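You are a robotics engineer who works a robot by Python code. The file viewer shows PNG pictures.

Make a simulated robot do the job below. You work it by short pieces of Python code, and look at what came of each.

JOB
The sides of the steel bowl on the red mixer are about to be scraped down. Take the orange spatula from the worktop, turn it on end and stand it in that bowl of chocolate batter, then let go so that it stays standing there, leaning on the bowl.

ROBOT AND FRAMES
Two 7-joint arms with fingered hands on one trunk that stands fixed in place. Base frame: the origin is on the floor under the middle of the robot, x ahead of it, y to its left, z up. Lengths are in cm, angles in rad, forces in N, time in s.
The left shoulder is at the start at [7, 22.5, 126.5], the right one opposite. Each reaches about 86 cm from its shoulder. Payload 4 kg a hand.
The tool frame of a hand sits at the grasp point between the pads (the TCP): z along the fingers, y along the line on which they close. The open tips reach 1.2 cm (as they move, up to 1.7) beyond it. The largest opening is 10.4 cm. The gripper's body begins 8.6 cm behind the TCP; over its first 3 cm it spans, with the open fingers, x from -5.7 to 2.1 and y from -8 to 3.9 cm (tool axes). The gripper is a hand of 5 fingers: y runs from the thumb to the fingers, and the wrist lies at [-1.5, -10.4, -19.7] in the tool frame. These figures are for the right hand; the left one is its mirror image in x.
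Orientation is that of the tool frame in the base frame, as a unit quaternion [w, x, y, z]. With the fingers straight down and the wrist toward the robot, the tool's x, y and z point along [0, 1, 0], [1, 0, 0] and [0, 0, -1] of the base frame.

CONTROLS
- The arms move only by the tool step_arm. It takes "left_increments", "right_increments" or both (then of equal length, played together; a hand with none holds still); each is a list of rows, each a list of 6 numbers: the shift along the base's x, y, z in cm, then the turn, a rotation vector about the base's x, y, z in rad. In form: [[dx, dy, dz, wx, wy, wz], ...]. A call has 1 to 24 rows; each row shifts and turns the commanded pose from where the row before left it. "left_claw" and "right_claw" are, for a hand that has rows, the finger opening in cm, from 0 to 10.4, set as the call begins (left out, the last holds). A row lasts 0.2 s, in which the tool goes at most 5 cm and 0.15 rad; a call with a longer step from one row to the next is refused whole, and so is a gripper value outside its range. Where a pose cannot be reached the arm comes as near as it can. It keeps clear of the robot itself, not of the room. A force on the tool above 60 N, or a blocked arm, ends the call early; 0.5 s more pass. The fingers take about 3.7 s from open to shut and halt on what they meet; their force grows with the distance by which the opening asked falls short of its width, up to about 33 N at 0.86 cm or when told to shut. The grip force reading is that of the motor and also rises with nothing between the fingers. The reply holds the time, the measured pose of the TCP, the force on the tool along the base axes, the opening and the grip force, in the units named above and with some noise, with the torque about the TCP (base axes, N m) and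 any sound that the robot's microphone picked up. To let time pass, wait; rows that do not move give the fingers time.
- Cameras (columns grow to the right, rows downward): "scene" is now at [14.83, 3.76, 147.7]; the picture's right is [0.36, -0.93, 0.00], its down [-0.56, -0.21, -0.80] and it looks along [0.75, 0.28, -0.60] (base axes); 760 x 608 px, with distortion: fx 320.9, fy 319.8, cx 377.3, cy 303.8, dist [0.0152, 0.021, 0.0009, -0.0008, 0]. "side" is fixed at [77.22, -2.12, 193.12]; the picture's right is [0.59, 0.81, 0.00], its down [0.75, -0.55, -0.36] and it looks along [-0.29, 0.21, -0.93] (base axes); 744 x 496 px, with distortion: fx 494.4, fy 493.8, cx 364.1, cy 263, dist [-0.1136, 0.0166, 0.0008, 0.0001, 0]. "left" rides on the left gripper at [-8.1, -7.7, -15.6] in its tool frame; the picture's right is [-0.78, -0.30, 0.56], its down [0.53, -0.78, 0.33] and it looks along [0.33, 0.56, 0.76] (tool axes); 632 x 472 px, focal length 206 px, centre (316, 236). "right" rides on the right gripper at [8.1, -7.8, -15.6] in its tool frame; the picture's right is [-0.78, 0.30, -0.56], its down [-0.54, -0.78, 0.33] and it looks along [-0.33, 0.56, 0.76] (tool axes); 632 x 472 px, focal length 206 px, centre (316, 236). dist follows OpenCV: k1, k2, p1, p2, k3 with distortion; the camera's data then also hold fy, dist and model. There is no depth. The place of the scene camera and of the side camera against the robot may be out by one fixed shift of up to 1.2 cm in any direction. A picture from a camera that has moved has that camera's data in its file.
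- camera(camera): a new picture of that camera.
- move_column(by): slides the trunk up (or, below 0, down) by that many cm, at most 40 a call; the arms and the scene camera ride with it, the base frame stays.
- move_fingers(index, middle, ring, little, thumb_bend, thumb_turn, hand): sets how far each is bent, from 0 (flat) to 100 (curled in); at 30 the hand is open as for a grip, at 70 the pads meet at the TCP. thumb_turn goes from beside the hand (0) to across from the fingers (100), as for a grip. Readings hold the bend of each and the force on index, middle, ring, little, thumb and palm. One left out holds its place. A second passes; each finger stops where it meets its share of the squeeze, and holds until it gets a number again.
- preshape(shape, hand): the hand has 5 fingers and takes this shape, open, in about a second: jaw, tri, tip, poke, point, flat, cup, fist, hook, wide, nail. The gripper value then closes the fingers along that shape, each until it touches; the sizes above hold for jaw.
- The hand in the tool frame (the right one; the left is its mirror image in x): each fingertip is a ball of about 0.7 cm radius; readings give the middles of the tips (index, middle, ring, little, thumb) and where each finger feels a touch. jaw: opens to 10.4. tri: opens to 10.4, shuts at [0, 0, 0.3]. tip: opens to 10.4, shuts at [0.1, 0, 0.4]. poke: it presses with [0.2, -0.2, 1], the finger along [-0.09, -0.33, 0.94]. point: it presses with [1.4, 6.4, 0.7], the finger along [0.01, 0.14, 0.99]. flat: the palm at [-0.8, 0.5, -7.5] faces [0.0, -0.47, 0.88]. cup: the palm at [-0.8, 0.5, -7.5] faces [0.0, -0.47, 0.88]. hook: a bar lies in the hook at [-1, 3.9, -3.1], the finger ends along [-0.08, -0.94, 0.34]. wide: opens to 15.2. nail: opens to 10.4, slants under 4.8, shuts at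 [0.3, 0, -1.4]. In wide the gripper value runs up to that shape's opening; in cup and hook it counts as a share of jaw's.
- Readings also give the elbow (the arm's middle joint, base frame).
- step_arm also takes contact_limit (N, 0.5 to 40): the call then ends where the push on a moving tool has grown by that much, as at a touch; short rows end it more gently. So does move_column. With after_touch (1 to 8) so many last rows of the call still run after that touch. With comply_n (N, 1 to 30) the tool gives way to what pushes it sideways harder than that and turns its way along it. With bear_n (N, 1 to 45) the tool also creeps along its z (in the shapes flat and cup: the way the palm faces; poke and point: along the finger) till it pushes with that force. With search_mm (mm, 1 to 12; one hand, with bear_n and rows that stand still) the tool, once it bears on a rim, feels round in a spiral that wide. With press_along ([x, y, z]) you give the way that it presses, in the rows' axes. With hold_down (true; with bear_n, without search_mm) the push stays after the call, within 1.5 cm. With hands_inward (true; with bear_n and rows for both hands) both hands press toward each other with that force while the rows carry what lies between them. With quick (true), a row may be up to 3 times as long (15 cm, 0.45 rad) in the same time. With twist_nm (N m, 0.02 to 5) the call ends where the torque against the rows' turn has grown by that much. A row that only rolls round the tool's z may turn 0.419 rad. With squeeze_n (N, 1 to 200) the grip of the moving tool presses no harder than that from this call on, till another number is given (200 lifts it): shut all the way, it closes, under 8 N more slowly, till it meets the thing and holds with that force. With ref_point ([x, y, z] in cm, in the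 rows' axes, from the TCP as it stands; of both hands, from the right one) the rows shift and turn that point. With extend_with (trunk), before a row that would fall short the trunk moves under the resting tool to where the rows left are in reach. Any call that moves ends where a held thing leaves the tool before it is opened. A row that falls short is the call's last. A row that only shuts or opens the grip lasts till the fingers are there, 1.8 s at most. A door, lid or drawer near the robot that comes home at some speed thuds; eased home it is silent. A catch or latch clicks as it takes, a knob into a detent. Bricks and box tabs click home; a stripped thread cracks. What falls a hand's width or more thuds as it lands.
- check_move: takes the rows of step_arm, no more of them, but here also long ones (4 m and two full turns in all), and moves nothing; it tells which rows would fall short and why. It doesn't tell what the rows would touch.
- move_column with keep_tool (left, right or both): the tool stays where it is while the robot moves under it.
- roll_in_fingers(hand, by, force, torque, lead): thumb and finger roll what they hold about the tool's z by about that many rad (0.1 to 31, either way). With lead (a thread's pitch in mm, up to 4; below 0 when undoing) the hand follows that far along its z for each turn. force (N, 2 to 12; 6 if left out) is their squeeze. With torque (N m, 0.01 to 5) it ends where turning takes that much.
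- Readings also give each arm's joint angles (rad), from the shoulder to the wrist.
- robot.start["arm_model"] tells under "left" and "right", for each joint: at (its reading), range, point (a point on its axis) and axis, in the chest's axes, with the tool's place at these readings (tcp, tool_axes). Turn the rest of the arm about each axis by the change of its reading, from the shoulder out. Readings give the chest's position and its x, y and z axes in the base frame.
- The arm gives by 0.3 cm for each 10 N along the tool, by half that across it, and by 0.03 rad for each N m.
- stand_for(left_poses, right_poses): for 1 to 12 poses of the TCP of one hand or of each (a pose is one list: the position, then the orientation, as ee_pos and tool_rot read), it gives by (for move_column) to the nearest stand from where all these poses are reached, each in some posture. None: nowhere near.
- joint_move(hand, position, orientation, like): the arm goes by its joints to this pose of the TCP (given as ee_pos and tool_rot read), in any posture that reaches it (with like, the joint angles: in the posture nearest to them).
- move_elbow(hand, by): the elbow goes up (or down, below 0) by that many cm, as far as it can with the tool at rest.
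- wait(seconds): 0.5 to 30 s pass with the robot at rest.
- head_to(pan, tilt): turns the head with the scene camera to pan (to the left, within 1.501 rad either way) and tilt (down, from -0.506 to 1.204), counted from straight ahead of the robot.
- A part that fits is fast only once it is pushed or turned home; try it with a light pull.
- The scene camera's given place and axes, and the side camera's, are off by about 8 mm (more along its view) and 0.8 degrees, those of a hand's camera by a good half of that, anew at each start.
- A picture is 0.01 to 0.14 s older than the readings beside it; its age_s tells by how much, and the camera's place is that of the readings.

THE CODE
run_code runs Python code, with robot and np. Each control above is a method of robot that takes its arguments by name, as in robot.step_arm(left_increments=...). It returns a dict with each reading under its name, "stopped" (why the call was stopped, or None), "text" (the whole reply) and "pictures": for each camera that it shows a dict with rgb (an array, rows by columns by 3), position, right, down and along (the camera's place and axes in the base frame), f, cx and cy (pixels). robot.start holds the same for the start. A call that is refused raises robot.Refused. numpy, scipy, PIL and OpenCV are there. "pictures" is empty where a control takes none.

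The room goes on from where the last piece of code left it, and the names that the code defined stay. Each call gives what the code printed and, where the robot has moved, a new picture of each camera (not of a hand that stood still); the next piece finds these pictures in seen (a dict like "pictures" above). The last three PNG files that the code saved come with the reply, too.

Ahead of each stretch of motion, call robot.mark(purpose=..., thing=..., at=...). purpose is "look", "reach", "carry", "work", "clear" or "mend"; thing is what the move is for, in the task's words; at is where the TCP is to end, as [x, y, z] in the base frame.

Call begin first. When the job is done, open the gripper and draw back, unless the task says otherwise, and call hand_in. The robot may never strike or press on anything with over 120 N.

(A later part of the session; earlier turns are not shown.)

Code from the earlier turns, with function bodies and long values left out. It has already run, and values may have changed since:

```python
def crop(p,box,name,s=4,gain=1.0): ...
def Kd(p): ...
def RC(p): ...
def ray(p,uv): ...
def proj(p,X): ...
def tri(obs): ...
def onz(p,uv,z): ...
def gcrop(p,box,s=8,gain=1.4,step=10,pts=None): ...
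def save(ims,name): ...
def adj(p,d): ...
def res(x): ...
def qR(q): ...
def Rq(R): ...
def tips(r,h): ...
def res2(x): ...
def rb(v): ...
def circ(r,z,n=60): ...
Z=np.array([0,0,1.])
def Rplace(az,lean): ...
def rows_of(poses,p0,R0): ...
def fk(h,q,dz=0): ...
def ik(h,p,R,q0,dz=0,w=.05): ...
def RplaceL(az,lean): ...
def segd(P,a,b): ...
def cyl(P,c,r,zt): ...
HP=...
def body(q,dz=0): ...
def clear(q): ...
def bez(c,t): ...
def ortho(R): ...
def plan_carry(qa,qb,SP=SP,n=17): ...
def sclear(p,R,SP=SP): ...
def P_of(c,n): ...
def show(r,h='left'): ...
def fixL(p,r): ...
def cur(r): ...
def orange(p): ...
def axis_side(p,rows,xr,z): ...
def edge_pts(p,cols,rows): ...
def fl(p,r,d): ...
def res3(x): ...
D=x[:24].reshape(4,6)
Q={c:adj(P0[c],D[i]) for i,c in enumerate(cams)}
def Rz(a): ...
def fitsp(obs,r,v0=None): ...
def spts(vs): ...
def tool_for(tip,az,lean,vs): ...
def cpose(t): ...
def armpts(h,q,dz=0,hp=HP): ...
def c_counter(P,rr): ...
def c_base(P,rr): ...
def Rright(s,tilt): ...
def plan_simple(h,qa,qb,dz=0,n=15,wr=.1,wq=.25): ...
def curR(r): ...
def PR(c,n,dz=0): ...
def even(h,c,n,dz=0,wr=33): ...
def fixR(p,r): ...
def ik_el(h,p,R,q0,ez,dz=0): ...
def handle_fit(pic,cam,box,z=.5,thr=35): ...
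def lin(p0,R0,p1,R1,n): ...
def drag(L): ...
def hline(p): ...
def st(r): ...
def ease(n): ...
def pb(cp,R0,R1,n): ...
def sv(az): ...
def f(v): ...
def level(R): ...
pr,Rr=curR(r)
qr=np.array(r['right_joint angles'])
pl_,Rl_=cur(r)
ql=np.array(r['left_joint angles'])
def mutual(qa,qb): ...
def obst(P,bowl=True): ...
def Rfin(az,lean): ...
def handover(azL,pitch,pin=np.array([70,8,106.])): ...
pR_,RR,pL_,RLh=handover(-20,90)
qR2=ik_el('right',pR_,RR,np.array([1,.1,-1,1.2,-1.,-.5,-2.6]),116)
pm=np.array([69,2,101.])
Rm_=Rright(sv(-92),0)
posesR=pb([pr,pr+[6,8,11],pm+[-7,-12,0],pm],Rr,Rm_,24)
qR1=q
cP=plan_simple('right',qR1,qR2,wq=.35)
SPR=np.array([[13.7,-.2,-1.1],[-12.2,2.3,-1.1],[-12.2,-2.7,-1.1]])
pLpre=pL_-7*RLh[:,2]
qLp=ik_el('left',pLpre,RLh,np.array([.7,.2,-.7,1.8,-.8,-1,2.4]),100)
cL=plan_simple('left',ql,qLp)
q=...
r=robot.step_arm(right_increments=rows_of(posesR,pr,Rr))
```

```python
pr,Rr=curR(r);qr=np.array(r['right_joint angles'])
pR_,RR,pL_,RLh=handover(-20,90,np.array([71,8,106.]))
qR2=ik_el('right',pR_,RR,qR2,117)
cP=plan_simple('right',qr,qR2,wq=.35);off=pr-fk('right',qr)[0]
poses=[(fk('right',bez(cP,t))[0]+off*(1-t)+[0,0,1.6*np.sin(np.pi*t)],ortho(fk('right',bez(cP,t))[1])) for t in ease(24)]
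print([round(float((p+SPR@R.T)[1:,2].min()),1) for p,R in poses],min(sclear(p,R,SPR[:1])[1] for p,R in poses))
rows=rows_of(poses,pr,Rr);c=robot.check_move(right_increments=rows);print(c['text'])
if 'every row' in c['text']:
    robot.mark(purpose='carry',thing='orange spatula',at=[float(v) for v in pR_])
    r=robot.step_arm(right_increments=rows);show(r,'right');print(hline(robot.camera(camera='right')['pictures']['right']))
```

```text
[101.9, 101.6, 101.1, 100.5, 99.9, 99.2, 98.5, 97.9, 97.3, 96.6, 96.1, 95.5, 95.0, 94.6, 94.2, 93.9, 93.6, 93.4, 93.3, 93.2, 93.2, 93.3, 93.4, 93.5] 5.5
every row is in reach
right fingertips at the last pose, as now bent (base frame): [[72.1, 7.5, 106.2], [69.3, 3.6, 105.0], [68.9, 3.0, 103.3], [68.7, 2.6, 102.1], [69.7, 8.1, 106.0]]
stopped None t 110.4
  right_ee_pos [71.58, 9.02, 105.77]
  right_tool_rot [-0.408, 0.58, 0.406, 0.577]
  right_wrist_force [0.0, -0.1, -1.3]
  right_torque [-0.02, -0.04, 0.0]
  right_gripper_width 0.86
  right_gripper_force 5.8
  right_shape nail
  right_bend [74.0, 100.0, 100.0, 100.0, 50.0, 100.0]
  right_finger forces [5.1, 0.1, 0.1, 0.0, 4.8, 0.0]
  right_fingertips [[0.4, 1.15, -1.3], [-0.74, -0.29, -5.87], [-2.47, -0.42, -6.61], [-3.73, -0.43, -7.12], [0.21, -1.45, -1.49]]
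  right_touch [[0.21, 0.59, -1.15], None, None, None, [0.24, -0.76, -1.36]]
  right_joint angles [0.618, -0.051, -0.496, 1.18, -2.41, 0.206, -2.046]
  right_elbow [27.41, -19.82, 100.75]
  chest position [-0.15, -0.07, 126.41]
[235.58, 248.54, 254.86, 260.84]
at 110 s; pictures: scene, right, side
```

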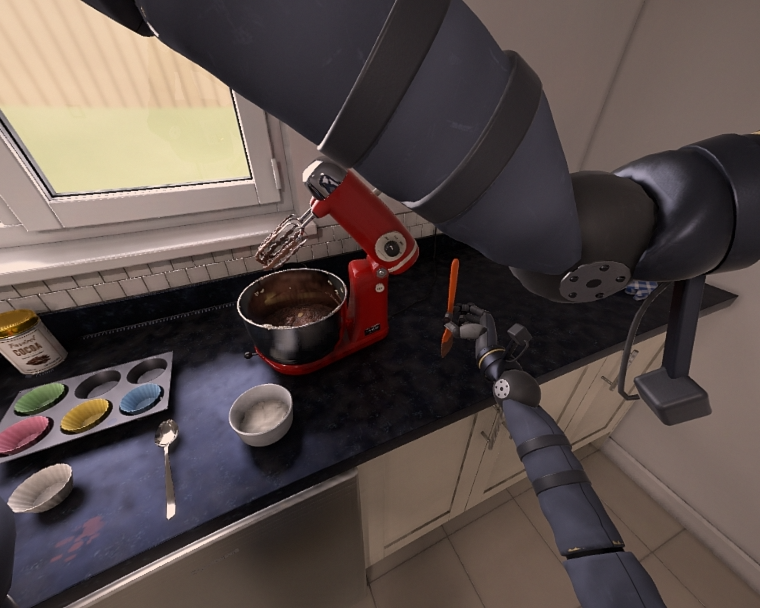

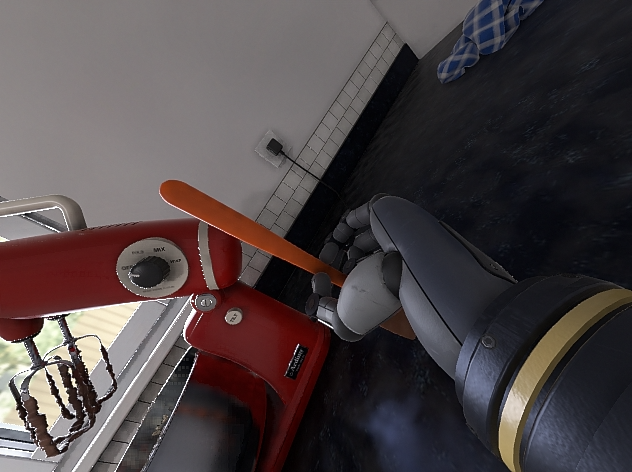

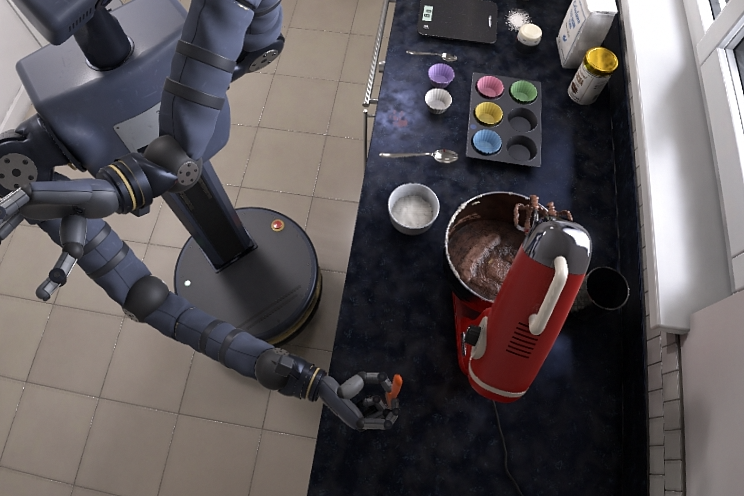

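```python
P20=dict(seen);r20=r;pr,Rr=curR(r);qr=np.array(r['right_joint angles']);pl_,Rl_=cur(r);ql=np.array(r['left_joint angles'])
scn=adj(P20['scene'],D[0]);rc=fixR(P20['right'],r)
X,er=tri([(scn,(455.5,261)),(Q['side'],(398,377)),(rc,(168,188))]);print(X,er,tri([(scn,(455.5,261)),(rc,(168,188))]),pr+Rr@[13.2,-.2,-1.1])
pin=pr+Rr@[.22,-.1,-1.2]
save([gcrop(P20['scene'],(425,245,500,365),7,gain=1.6,pts=proj(scn,np.vstack([X,pin,tips(r,'right')[[0,4]]]))),gcrop(P20['side'],(360,360,420,440),9,gain=1.6,pts=proj(Q['side'],np.vstack([X,pin,tips(r,'right')[[0,4]]])))],'a.png')
u=(X-pin)/np.linalg.norm(X-pin);pL_=X-3.1*u;pLpre=pL_-6*RLh[:,2];print(u,pL_)
qLp=ik_el('left',pLpre,RLh,np.array([.7,.2,-.7,1.8,-.8,-1,2.4]),100)
cL=plan_simple('left',ql,qLp)
posesL=[(fk('left',bez(cL,t))[0]+np.array([-3,4,1.])*np.sin(np.pi*t**1.6),ortho(fk('left',bez(cL,t))[1])) for t in ease(24)]
q=ql.copy()
for i,(p,R) in enumerate(posesL):
    q,_=ik('left',p,R,bez(cL,ease(24)[i]))
    if i%2 and i>8:P,rr=armpts('left',q,0,HP);print(p,clear(q),mutual(q,qr),(segd(P,pin,X)-rr-1).min().round(1))
rowsL=rows_of(posesL,pl_,Rl_);a=np.array(rowsL);print(np.linalg.norm(a[:,:3],axis=1).max(),np.linalg.norm(a[:,3:],axis=1).max())
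print(robot.check_move(left_increments=rowsL)['text'])
print(robot.check_move(left_increments=rows_of(posesL[1:]+[(pL_,RLh)],pl_,Rl_))['text'])
```

```text
[ 70.51   8.53 118.63] [0.13, 0.26, 0.16] (array([ 70.55,   8.39, 118.59]), [0.04, 0.04]) [ 71.09   8.05 118.97]
[-0.05  0.05  1.  ] [ 70.65   8.38 115.54]
[ 51.2   -7.54 136.6 ] ('beat', np.float64(19.2)) 15.4 25.6
[ 52.92  -3.88 134.17] ('bowl', np.float64(14.9)) 13.1 22.7
[ 54.72  -0.35 131.56] ('bowl', np.float64(12.1)) 11.1 18.9
[ 56.73   2.91 128.66] ('sugar', np.float64(10.6)) 9.3 14.3
[ 59.03   5.76 125.33] ('sugar', np.float64(6.7)) 7.6 9.8
[ 61.56   8.1  121.51] ('sugar', np.float64(4.8)) 6.1 6.6
[ 63.93   9.77 117.55] ('top', np.float64(4.2)) 5.4 5.6
[ 65.01  10.44 115.54] ('top', np.float64(3.5)) 5.4 6.0
2.6437464147046446 0.12371110112301781
every row is in reach
left fingertips at the last pose, as now bent (base frame): [[66.4, 13.0, 116.2], [66.5, 13.1, 114.5], [66.1, 13.2, 112.8], [65.0, 13.8, 111.3], [64.3, 7.4, 115.6]]
every row is in reach
left fingertips at the last pose, as now bent (base frame): [[72.1, 10.9, 116.2], [72.1, 11.0, 114.5], [71.7, 11.2, 112.8], [70.7, 11.8, 111.3], [69.9, 5.3, 115.6]]
at 110 s; pictures: scene, side, a.png
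```

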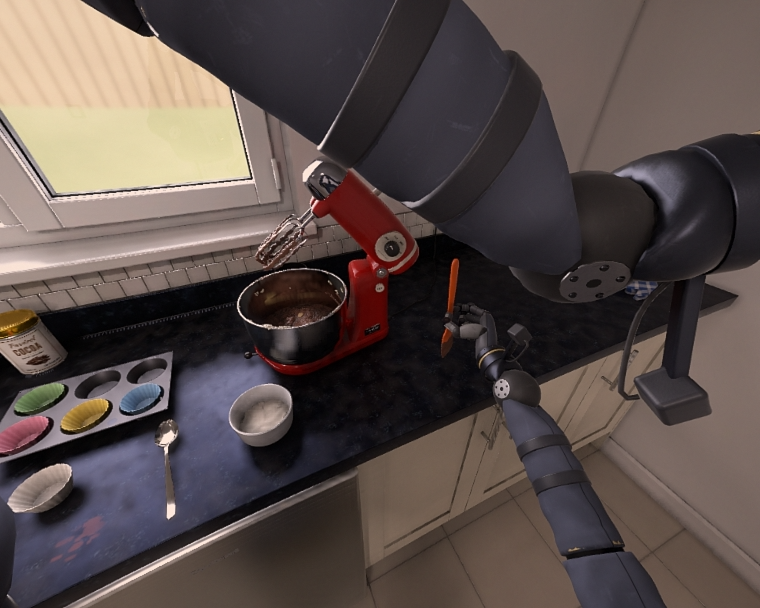

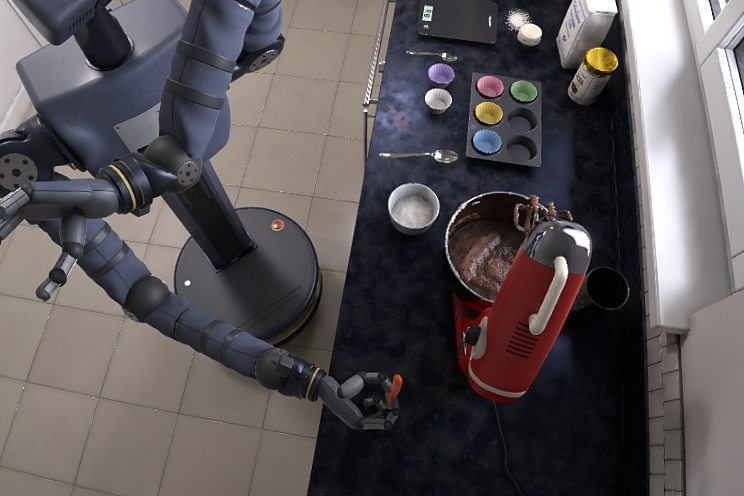

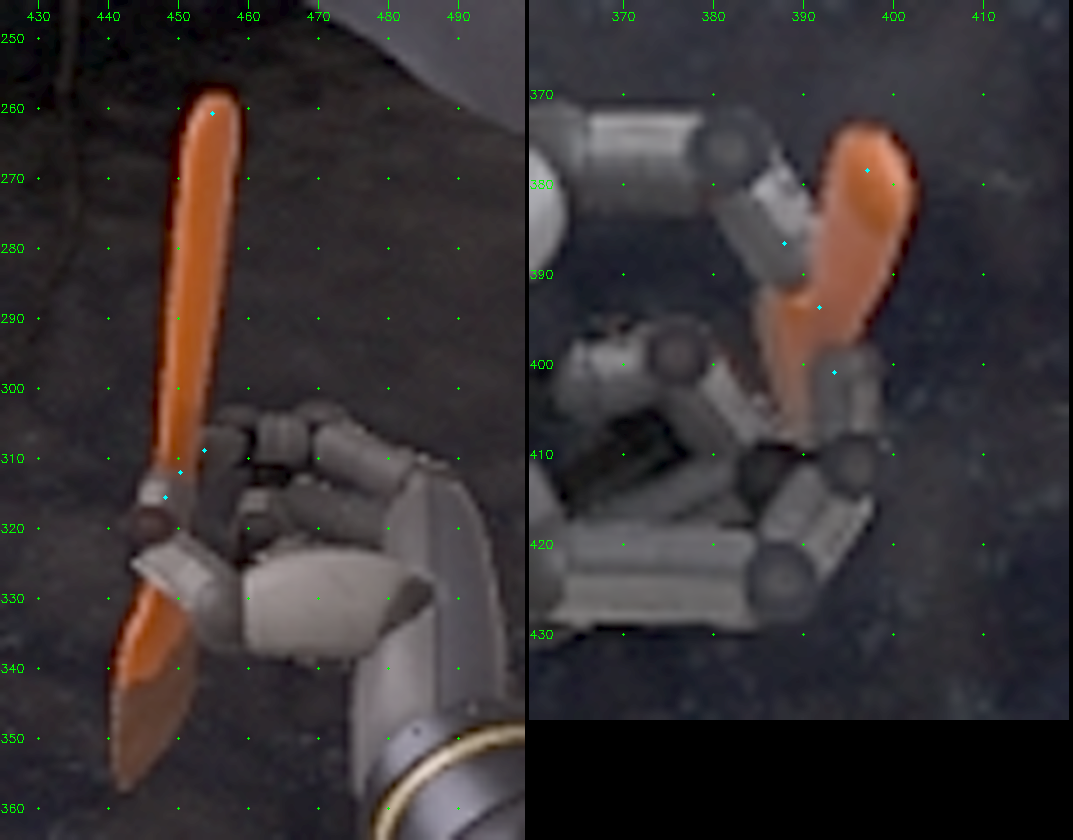

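```python
robot.mark(purpose='reach',thing='orange spatula',at=[float(v) for v in pL_])
r=robot.preshape(shape='tri',hand='left')
r=robot.step_arm(left_increments=rowsL,left_claw=4.2);show(r);print(st(r))
```

```text
stopped None t 116.8
  left_ee_pos [65.05, 10.57, 115.49]
  left_tool_rot [0.698, 0.123, 0.695, -0.122]
  left_wrist_force [0.5, 0.4, 0.4]
  left_torque [0.01, 0.02, 0.01]
  left_gripper_width 4.29
  left_gripper_force 0.0
  left_shape tri
  left_bend [54.0, 54.0, 95.0, 96.0, 53.0, 100.0]
  left_finger forces [0.1, 0.1, 0.0, 0.0, 0.0, 0.0]
  left_fingertips [[-0.89, 2.79, 0.38], [0.95, 2.83, 0.44], [2.51, -0.77, -5.57], [3.69, -0.86, -6.08], [0.0, -2.86, 0.29]]
  left_joint angles [0.728, 0.37, -0.953, 1.883, -0.665, -1.424, 2.759]
  left_elbow [28.71, 32.7, 103.56]
  chest position [0.06, 0.12, 126.36]
(116.8, None, 0.88, 5.8, 5.4, [[0.18, 0.62, -1.07], None, None, None, [0.24, -0.79, -1.29]])
at 117 s; pictures: scene, left, side
```

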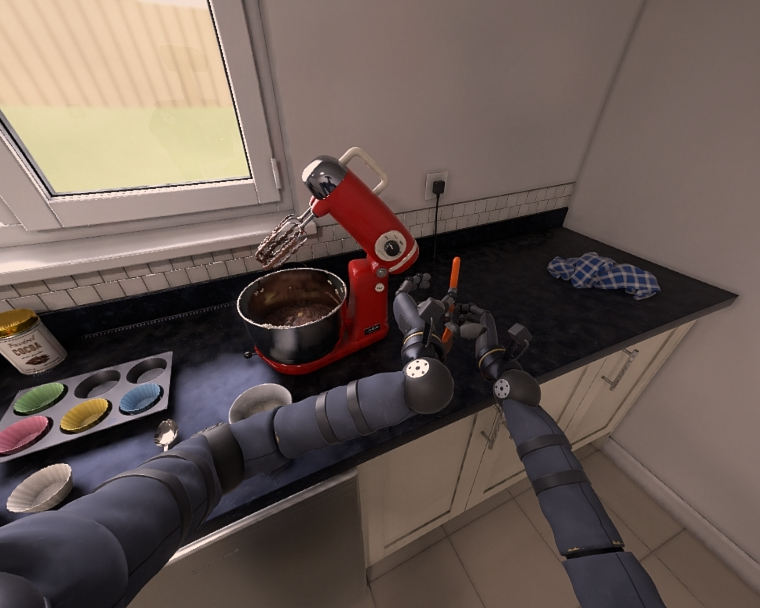

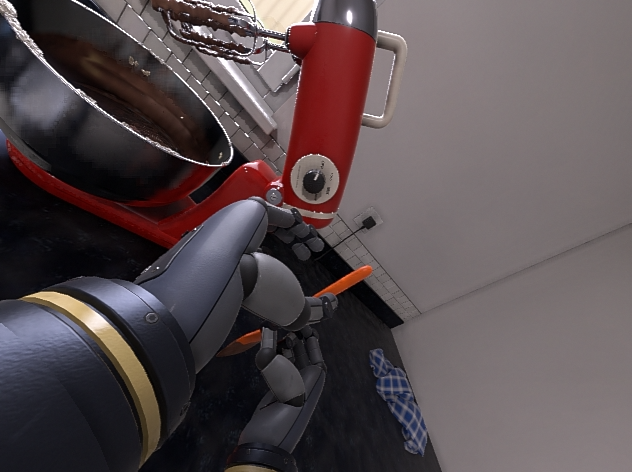

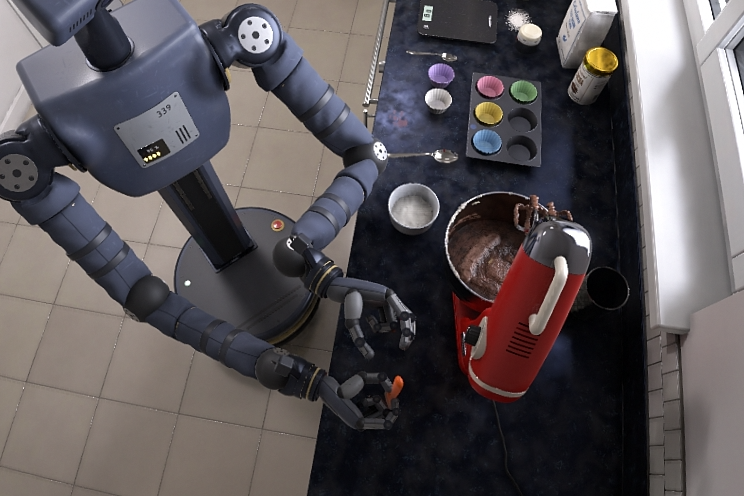

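```python
P21=dict(seen);r21=r;P21['right']=robot.camera(camera='right')['pictures']['right'];pl_,Rl_=cur(r);pr,Rr=curR(r)
scn=adj(P21['scene'],D[0]);rc=fixR(P21['right'],r);lc=fixL(P21['left'],r)
X,er=tri([(scn,(456.5,260)),(Q['side'],(398.7,379)),(rc,(168,188)),(lc,(369,270))]);pin=pr+Rr@[.22,-.1,-1.2];print(X,er,pin)
TT=np.vstack([tips(r,'left')[[0,1,4]],X,pin])
save([gcrop(P21['side'],(345,305,430,435),8,gain=1.6,pts=proj(Q['side'],TT)),gcrop(P21['left'],(280,220,390,330),7,gain=1.6,pts=proj(lc,TT))],'a.png')
save(gcrop(P21['right'],(100,160,420,400),4,gain=1.6,step=20,pts=proj(rc,TT)),'b.png')
```

```text
[ 70.73   8.45 118.77] [0.23, 0.21, 0.07, 0.17] [ 71.12   7.92 105.96]
at 117 s; pictures: a.png, b.png
```

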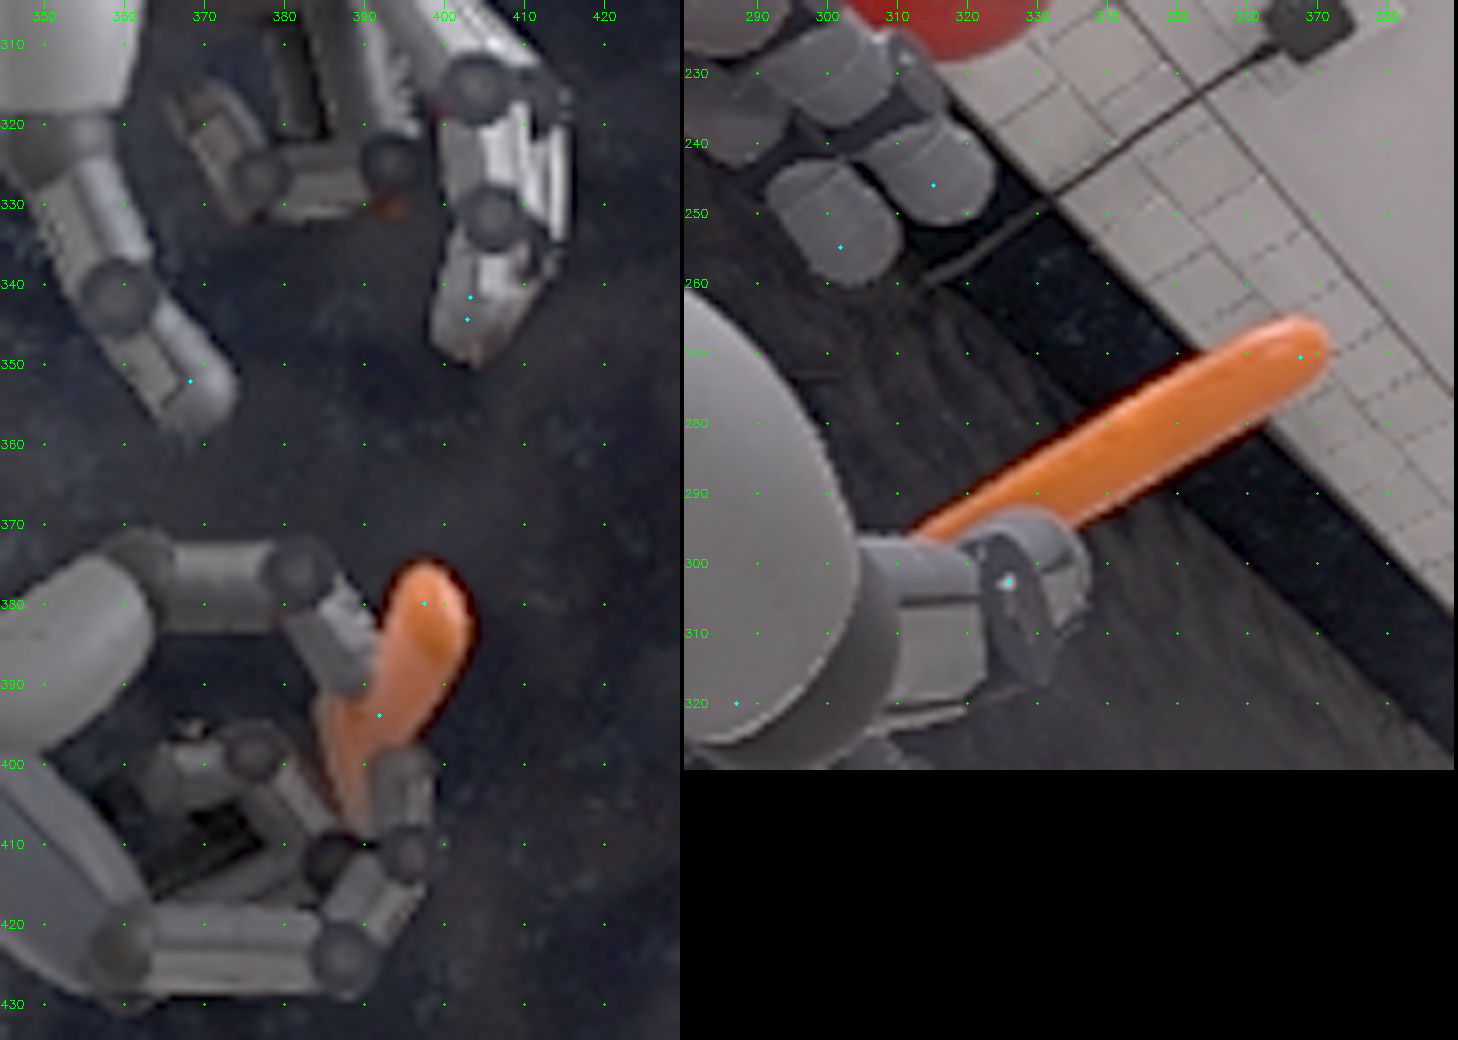

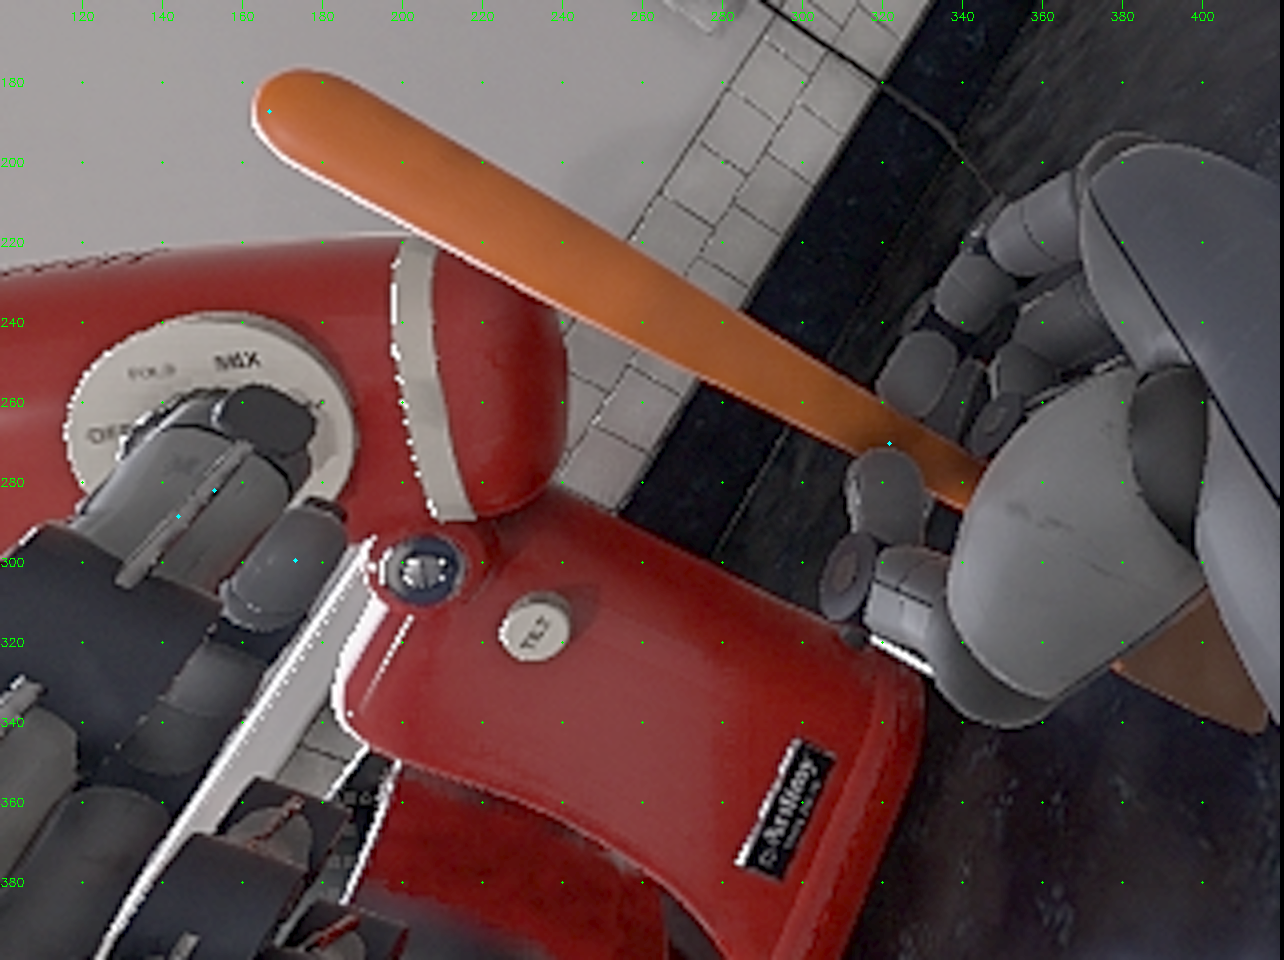

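```python
u=(X-pin)/np.linalg.norm(X-pin);zz=RLh[:,2]-u*(RLh[:,2]@u);zz/=np.linalg.norm(zz);RLg=np.c_[-u,np.cross(zz,-u),zz]
pLg=X-2.9*u-.2*zz;print(pLg)
robot.mark(purpose='reach',thing='orange spatula',at=[float(v) for v in pLg])
r=robot.step_arm(left_increments=rows_of(pb([pl_,pl_+(pLg-pl_)/3,pl_+(pLg-pl_)*2/3,pLg],Rl_,RLg,7),pl_,Rl_),left_claw=3.2);show(r);print(st(r))
P22={c:robot.camera(camera=c)['pictures'][c] for c in('right','side','left','scene')};r22=r
rc=fixR(P22['right'],r);lc=fixL(P22['left'],r);pl_,Rl_=cur(r)
TT=np.vstack([tips(r,'left')[[0,1,4]],[pl_+Rl_@[t,0,.2] for t in(-2.9,-1.5,0,1.5,3,6,9)]])
save([gcrop(P22['side'],(355,335,440,435),8,gain=1.6,pts=proj(Q['side'],TT[:4])),gcrop(P22['left'],(270,220,380,330),7,gain=1.6,pts=proj(lc,TT))],'a.png')
save(gcrop(P22['right'],(100,160,420,400),4,gain=1.6,step=20,pts=proj(rc,TT)),'b.png')
```

```text
[ 70.63   8.4  115.87]
stopped None t 118.6
  left_ee_pos [70.75, 8.24, 115.93]
  left_tool_rot [0.709, 0.109, 0.684, -0.136]
  left_wrist_force [0.1, 0.8, 0.2]
  left_torque [0.0, 0.01, 0.02]
  left_gripper_width 3.21
  left_gripper_force 0.2
  left_shape tri
  left_bend [58.0, 58.0, 95.0, 96.0, 58.0, 100.0]
  left_finger forces [0.0, 0.0, 0.0, 0.0, 0.0, 0.0]
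  left_fingertips [[-0.85, 2.37, 0.39], [0.85, 2.29, 0.39], [2.5, -0.72, -5.49], [3.61, -0.84, -6.19], [0.02, -2.35, 0.33]]
  left_joint angles [0.738, 0.197, -0.829, 1.63, -0.74, -1.243, 2.772]
  left_elbow [30.11, 27.53, 103.22]
  chest position [0.07, 0.04, 126.59]
(118.6, None, 0.89, 5.9, 5.5, [[0.22, 0.59, -1.12], None, None, None, [0.36, -0.83, -1.31]])
at 119 s; pictures: scene, left, side, a.png, b.png
```

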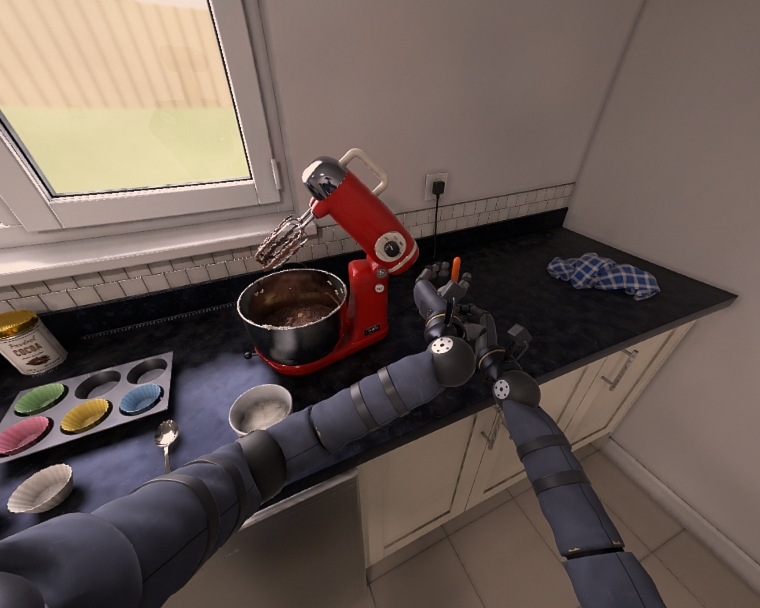

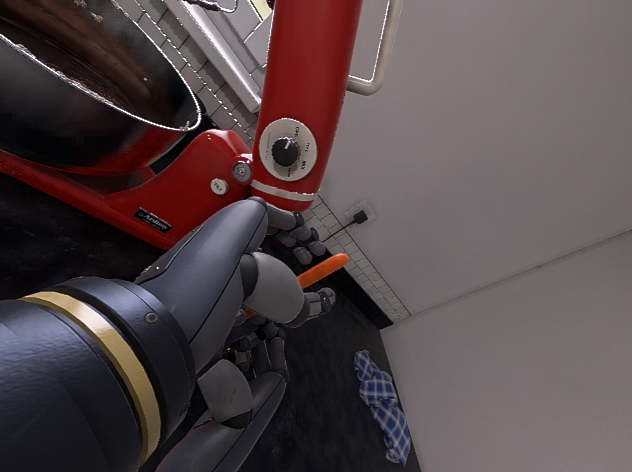

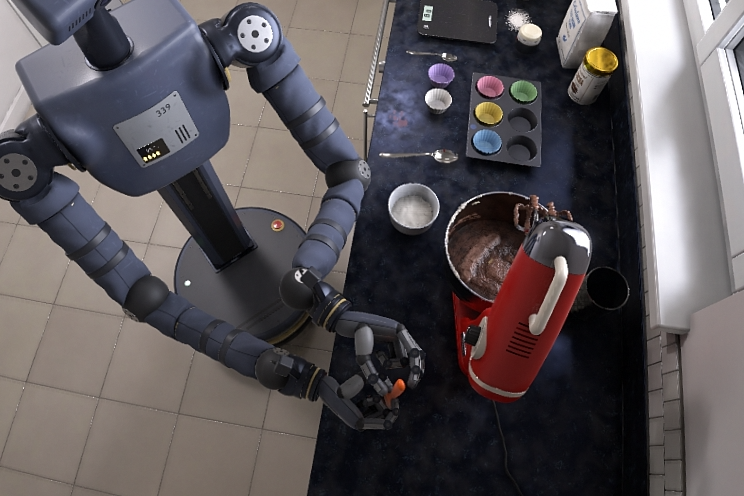

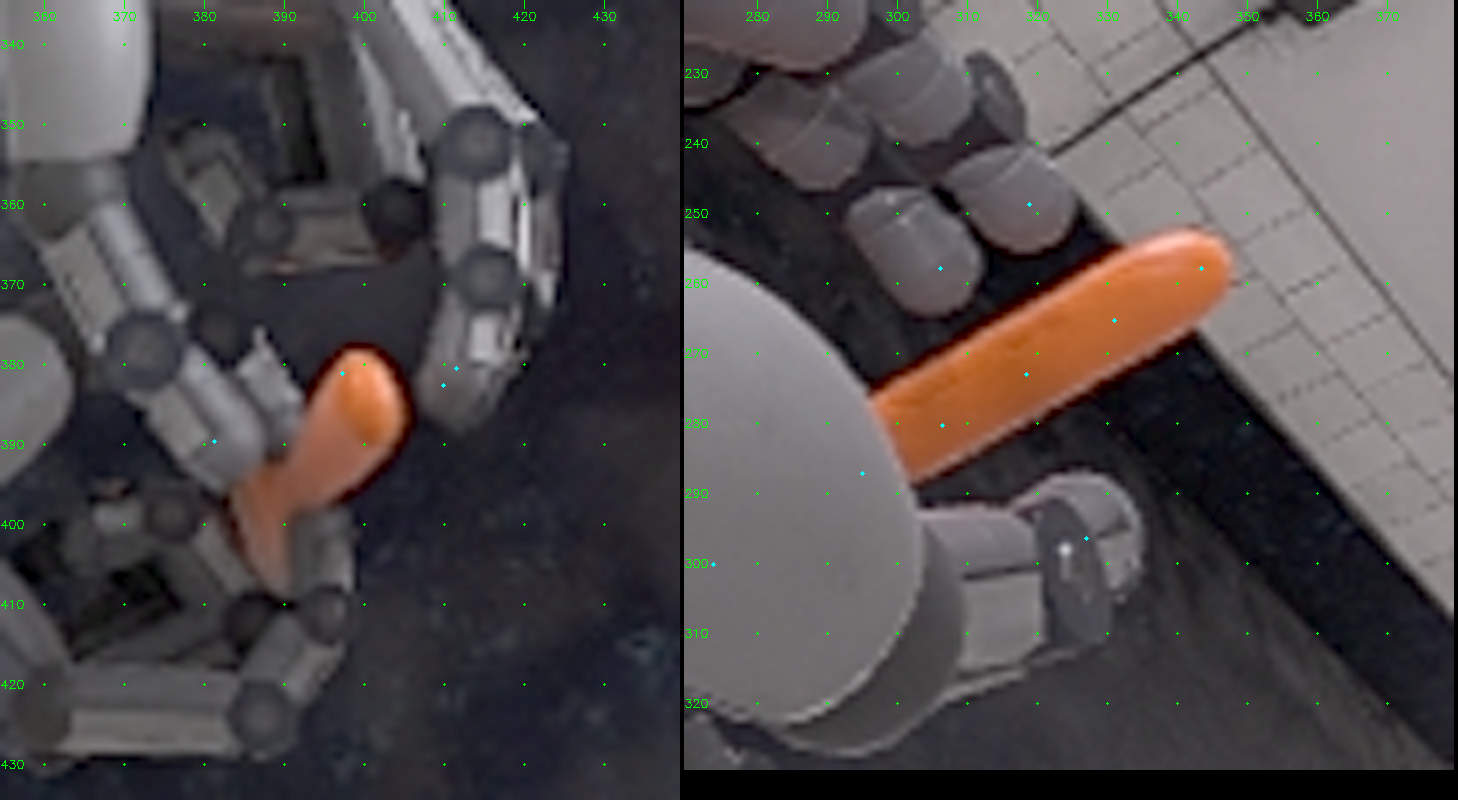

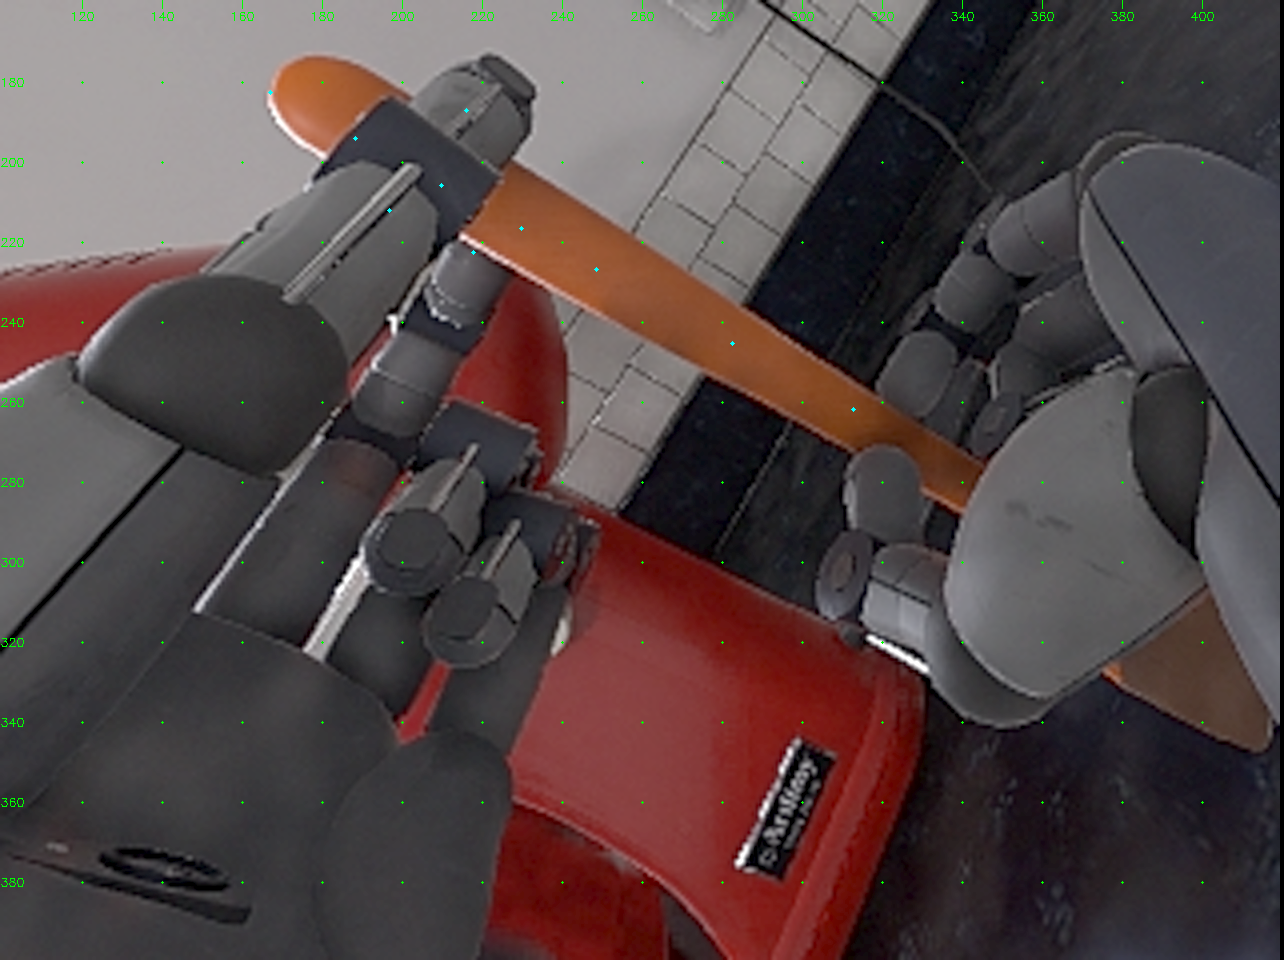

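```python
r=robot.step_arm(left_increments=[[0]*6]*7,left_claw=0,squeeze_n=12);show(r);print(st(r))
P23={c:robot.camera(camera=c)['pictures'][c] for c in('right','side','left','scene')};r23=r
save([gcrop(P23['side'],(355,335,440,435),8,gain=1.6),gcrop(P23['left'],(270,220,380,330),7,gain=1.6)],'a.png')
```

```text
stopped None t 121.7
  left_ee_pos [70.72, 8.26, 115.92]
  left_tool_rot [0.708, 0.109, 0.684, -0.136]
  left_wrist_force [-0.2, 0.7, -0.8]
  left_mean force [-0.05, 0.1, 0.07]
  left_torque [0.02, 0.0, 0.01]
  left_gripper_width 0.81
  left_gripper_force 12.8
  left_shape tri
  left_bend [69.0, 69.0, 100.0, 100.0, 66.0, 100.0]
  left_finger forces [5.5, 5.4, 0.0, 0.0, 10.8, 0.1]
  left_fingertips [[-0.88, 0.89, 0.38], [0.93, 0.99, 0.29], [2.53, -0.52, -6.46], [3.64, -0.63, -7.06], [0.01, -1.28, 0.34]]
  left_touch [[-0.86, 0.37, 0.46], [0.97, 0.46, 0.33], None, None, [0.03, -0.66, 0.39]]
  left_joint angles [0.738, 0.199, -0.829, 1.632, -0.74, -1.244, 2.77]
  left_elbow [29.96, 27.65, 103.48]
  chest position [0.07, 0.06, 126.59]
(121.7, None, 0.88, 6.5, 5.6, [[0.1, 0.6, -1.05], None, None, None, [0.22, -0.87, -1.23]])
at 122 s; pictures: scene, left, side, a.png
```

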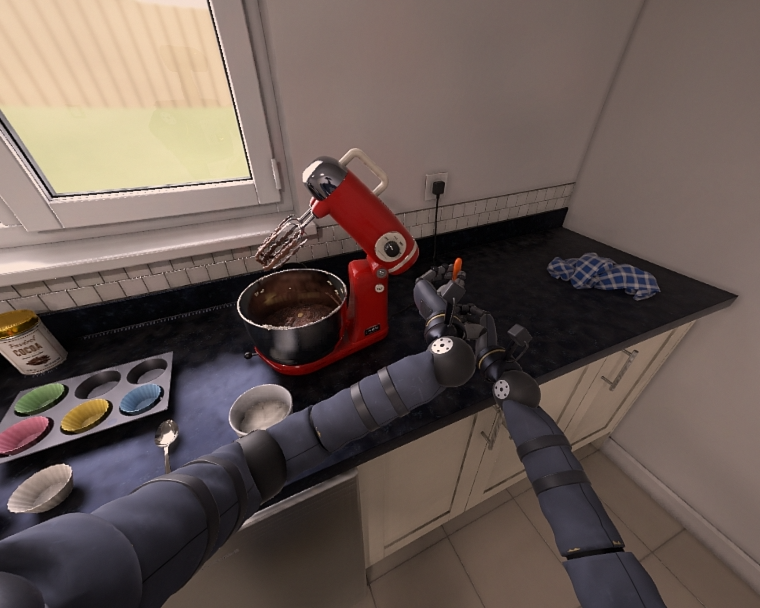

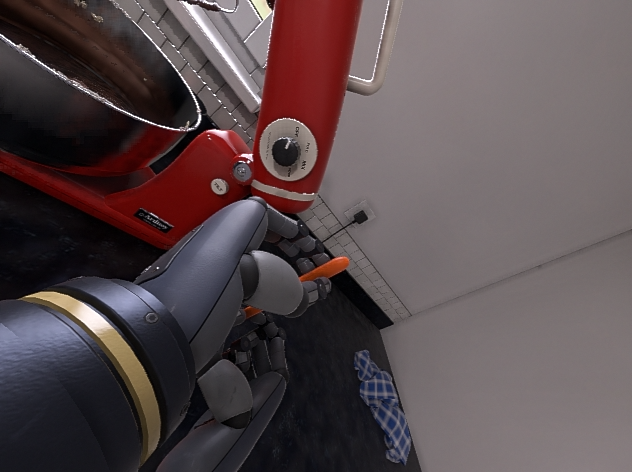

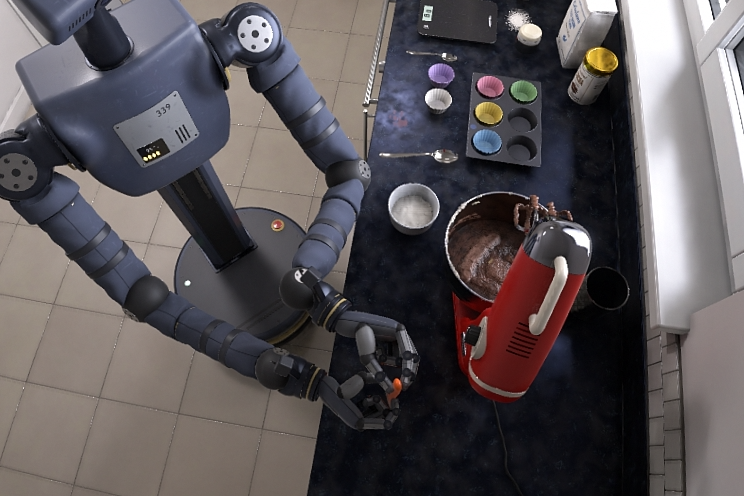

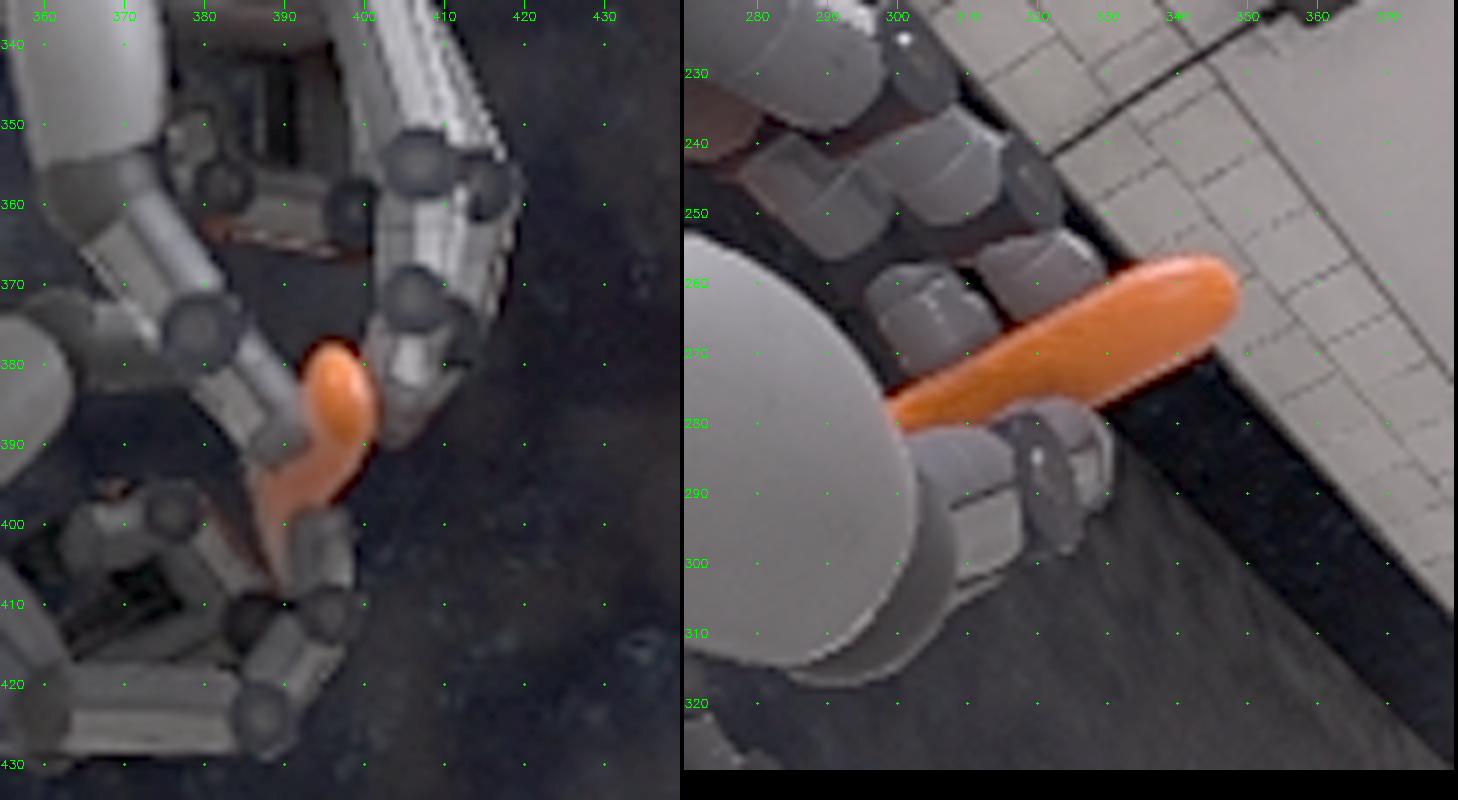

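```python
pr,Rr=curR(r);zr=Rr[:,2];pe=pr-15*zr+[-3,0,0]
poses=[(bez([pr,pr-5*zr,pr-10*zr,pe],t),Rz(18*max(0,(t-.3)/.7))@Rr) for t in ease(9)]
c=robot.check_move(right_increments=rows_of(poses,pr,Rr));print(c['text'])
assert 'every row' in c['text']
robot.mark(purpose='clear',thing='orange spatula',at=[float(v) for v in pe])
r=robot.step_arm(right_increments=[[0]*6],right_claw=3.8);print(st(r),r['left_finger forces'],r.get('left_touch'))
if r['left_finger forces'][4]>6 and r['right_gripper_width']>3:
    r=robot.step_arm(right_increments=rows_of(poses,pr,Rr));show(r)
```

```text
every row is in reach
right fingertips at the last pose, as now bent (base frame): [[64.5, -6.5, 106.1], [63.0, -10.9, 105.0], [62.8, -11.6, 103.3], [62.7, -12.1, 102.1], [62.0, -6.5, 106.1]]
(123.2, None, 3.76, 0.1, 0.1, None) [5.4, 5.6, 0.1, 0.0, 11.2, 0.0] [[-0.95, 0.28, 0.35], [0.97, 0.49, 0.45], None, None, [-0.03, -0.74, 0.4]]
stopped None t 125.7
  left_ee_pos [70.71, 8.24, 115.91]
  left_tool_rot [0.708, 0.109, 0.684, -0.136]
  left_wrist_force [0.5, -0.3, -0.5]
  left_torque [0.02, 0.01, -0.04]
  left_gripper_width 0.85
  left_gripper_force 11.8
  left_shape tri
  left_bend [69.0, 69.0, 100.0, 100.0, 66.0, 100.0]
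  left_finger forces [5.3, 5.5, 0.0, 0.1, 11.1, 0.1]
  left_fingertips [[-0.88, 0.89, 0.38], [0.93, 0.99, 0.29], [2.45, -0.41, -6.63], [3.67, -0.55, -7.05], [0.04, -1.27, 0.22]]
  left_touch [[-0.86, 0.43, 0.39], [0.96, 0.54, 0.44], None, None, [0.01, -0.74, 0.4]]
  left_joint angles [0.738, 0.199, -0.829, 1.632, -0.738, -1.244, 2.77]
  left_elbow [29.96, 27.65, 103.48]
  chest position [0.05, 0.04, 126.56]
at 126 s; pictures: scene, right, side
```

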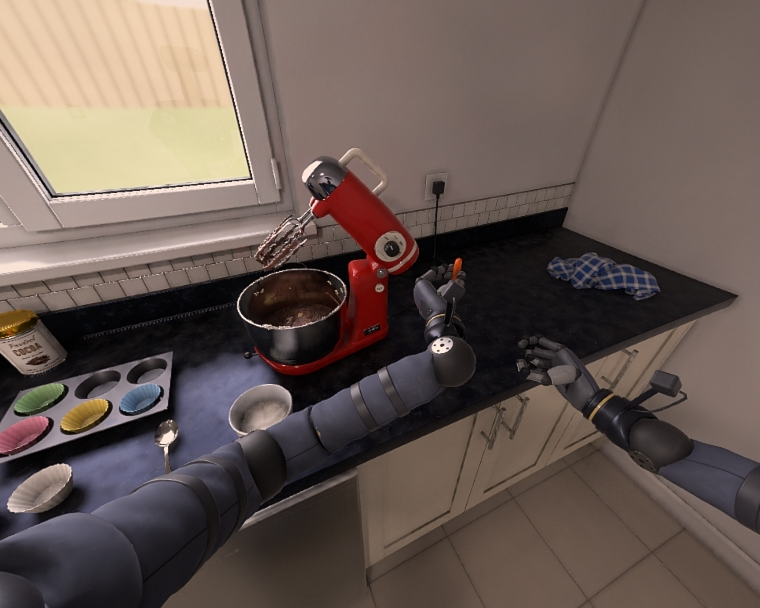

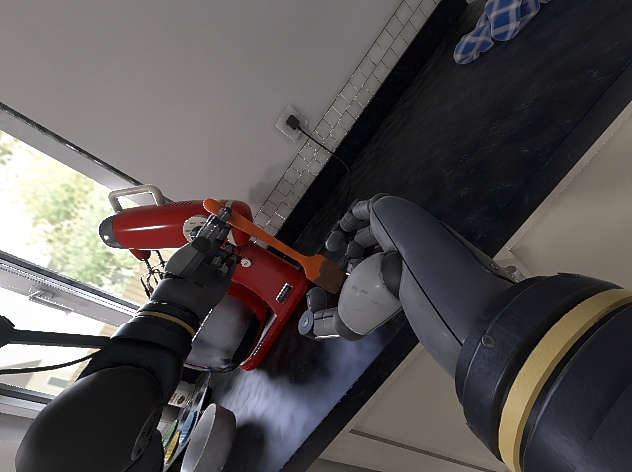

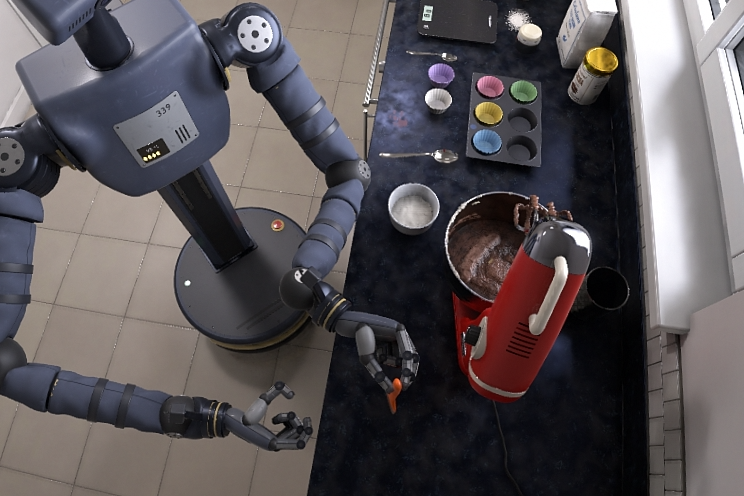

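```python
P24={c:robot.camera(camera=c)['pictures'][c] for c in('right','side','left','scene')};r24=r;pl_,Rl_=cur(r)
rc=fixR(P24['right'],r);lc=fixL(P24['left'],r)
MM=np.array([[-3.1,-.15,.35],[0,-.15,.35],[7,-.15,.35],[14,-.15,.35],[17.2,-.15,-1.9],[17.2,-.15,2.8],[22.6,-.15,-1.6],[22.6,-.15,1.5]]);TT=pl_+MM@Rl_.T
save([gcrop(P24['side'],(370,365,420,425),12,gain=1.7,pts=proj(Q['side'],TT)),gcrop(P24['right'],(195,185,355,305),6,gain=1.7,pts=proj(rc,TT))],'a.png')
save(gcrop(P24['left'],(170,230,370,390),5,gain=1.7,pts=proj(lc,TT)),'b.png')
```

```text
at 126 s; pictures: a.png, b.png
```

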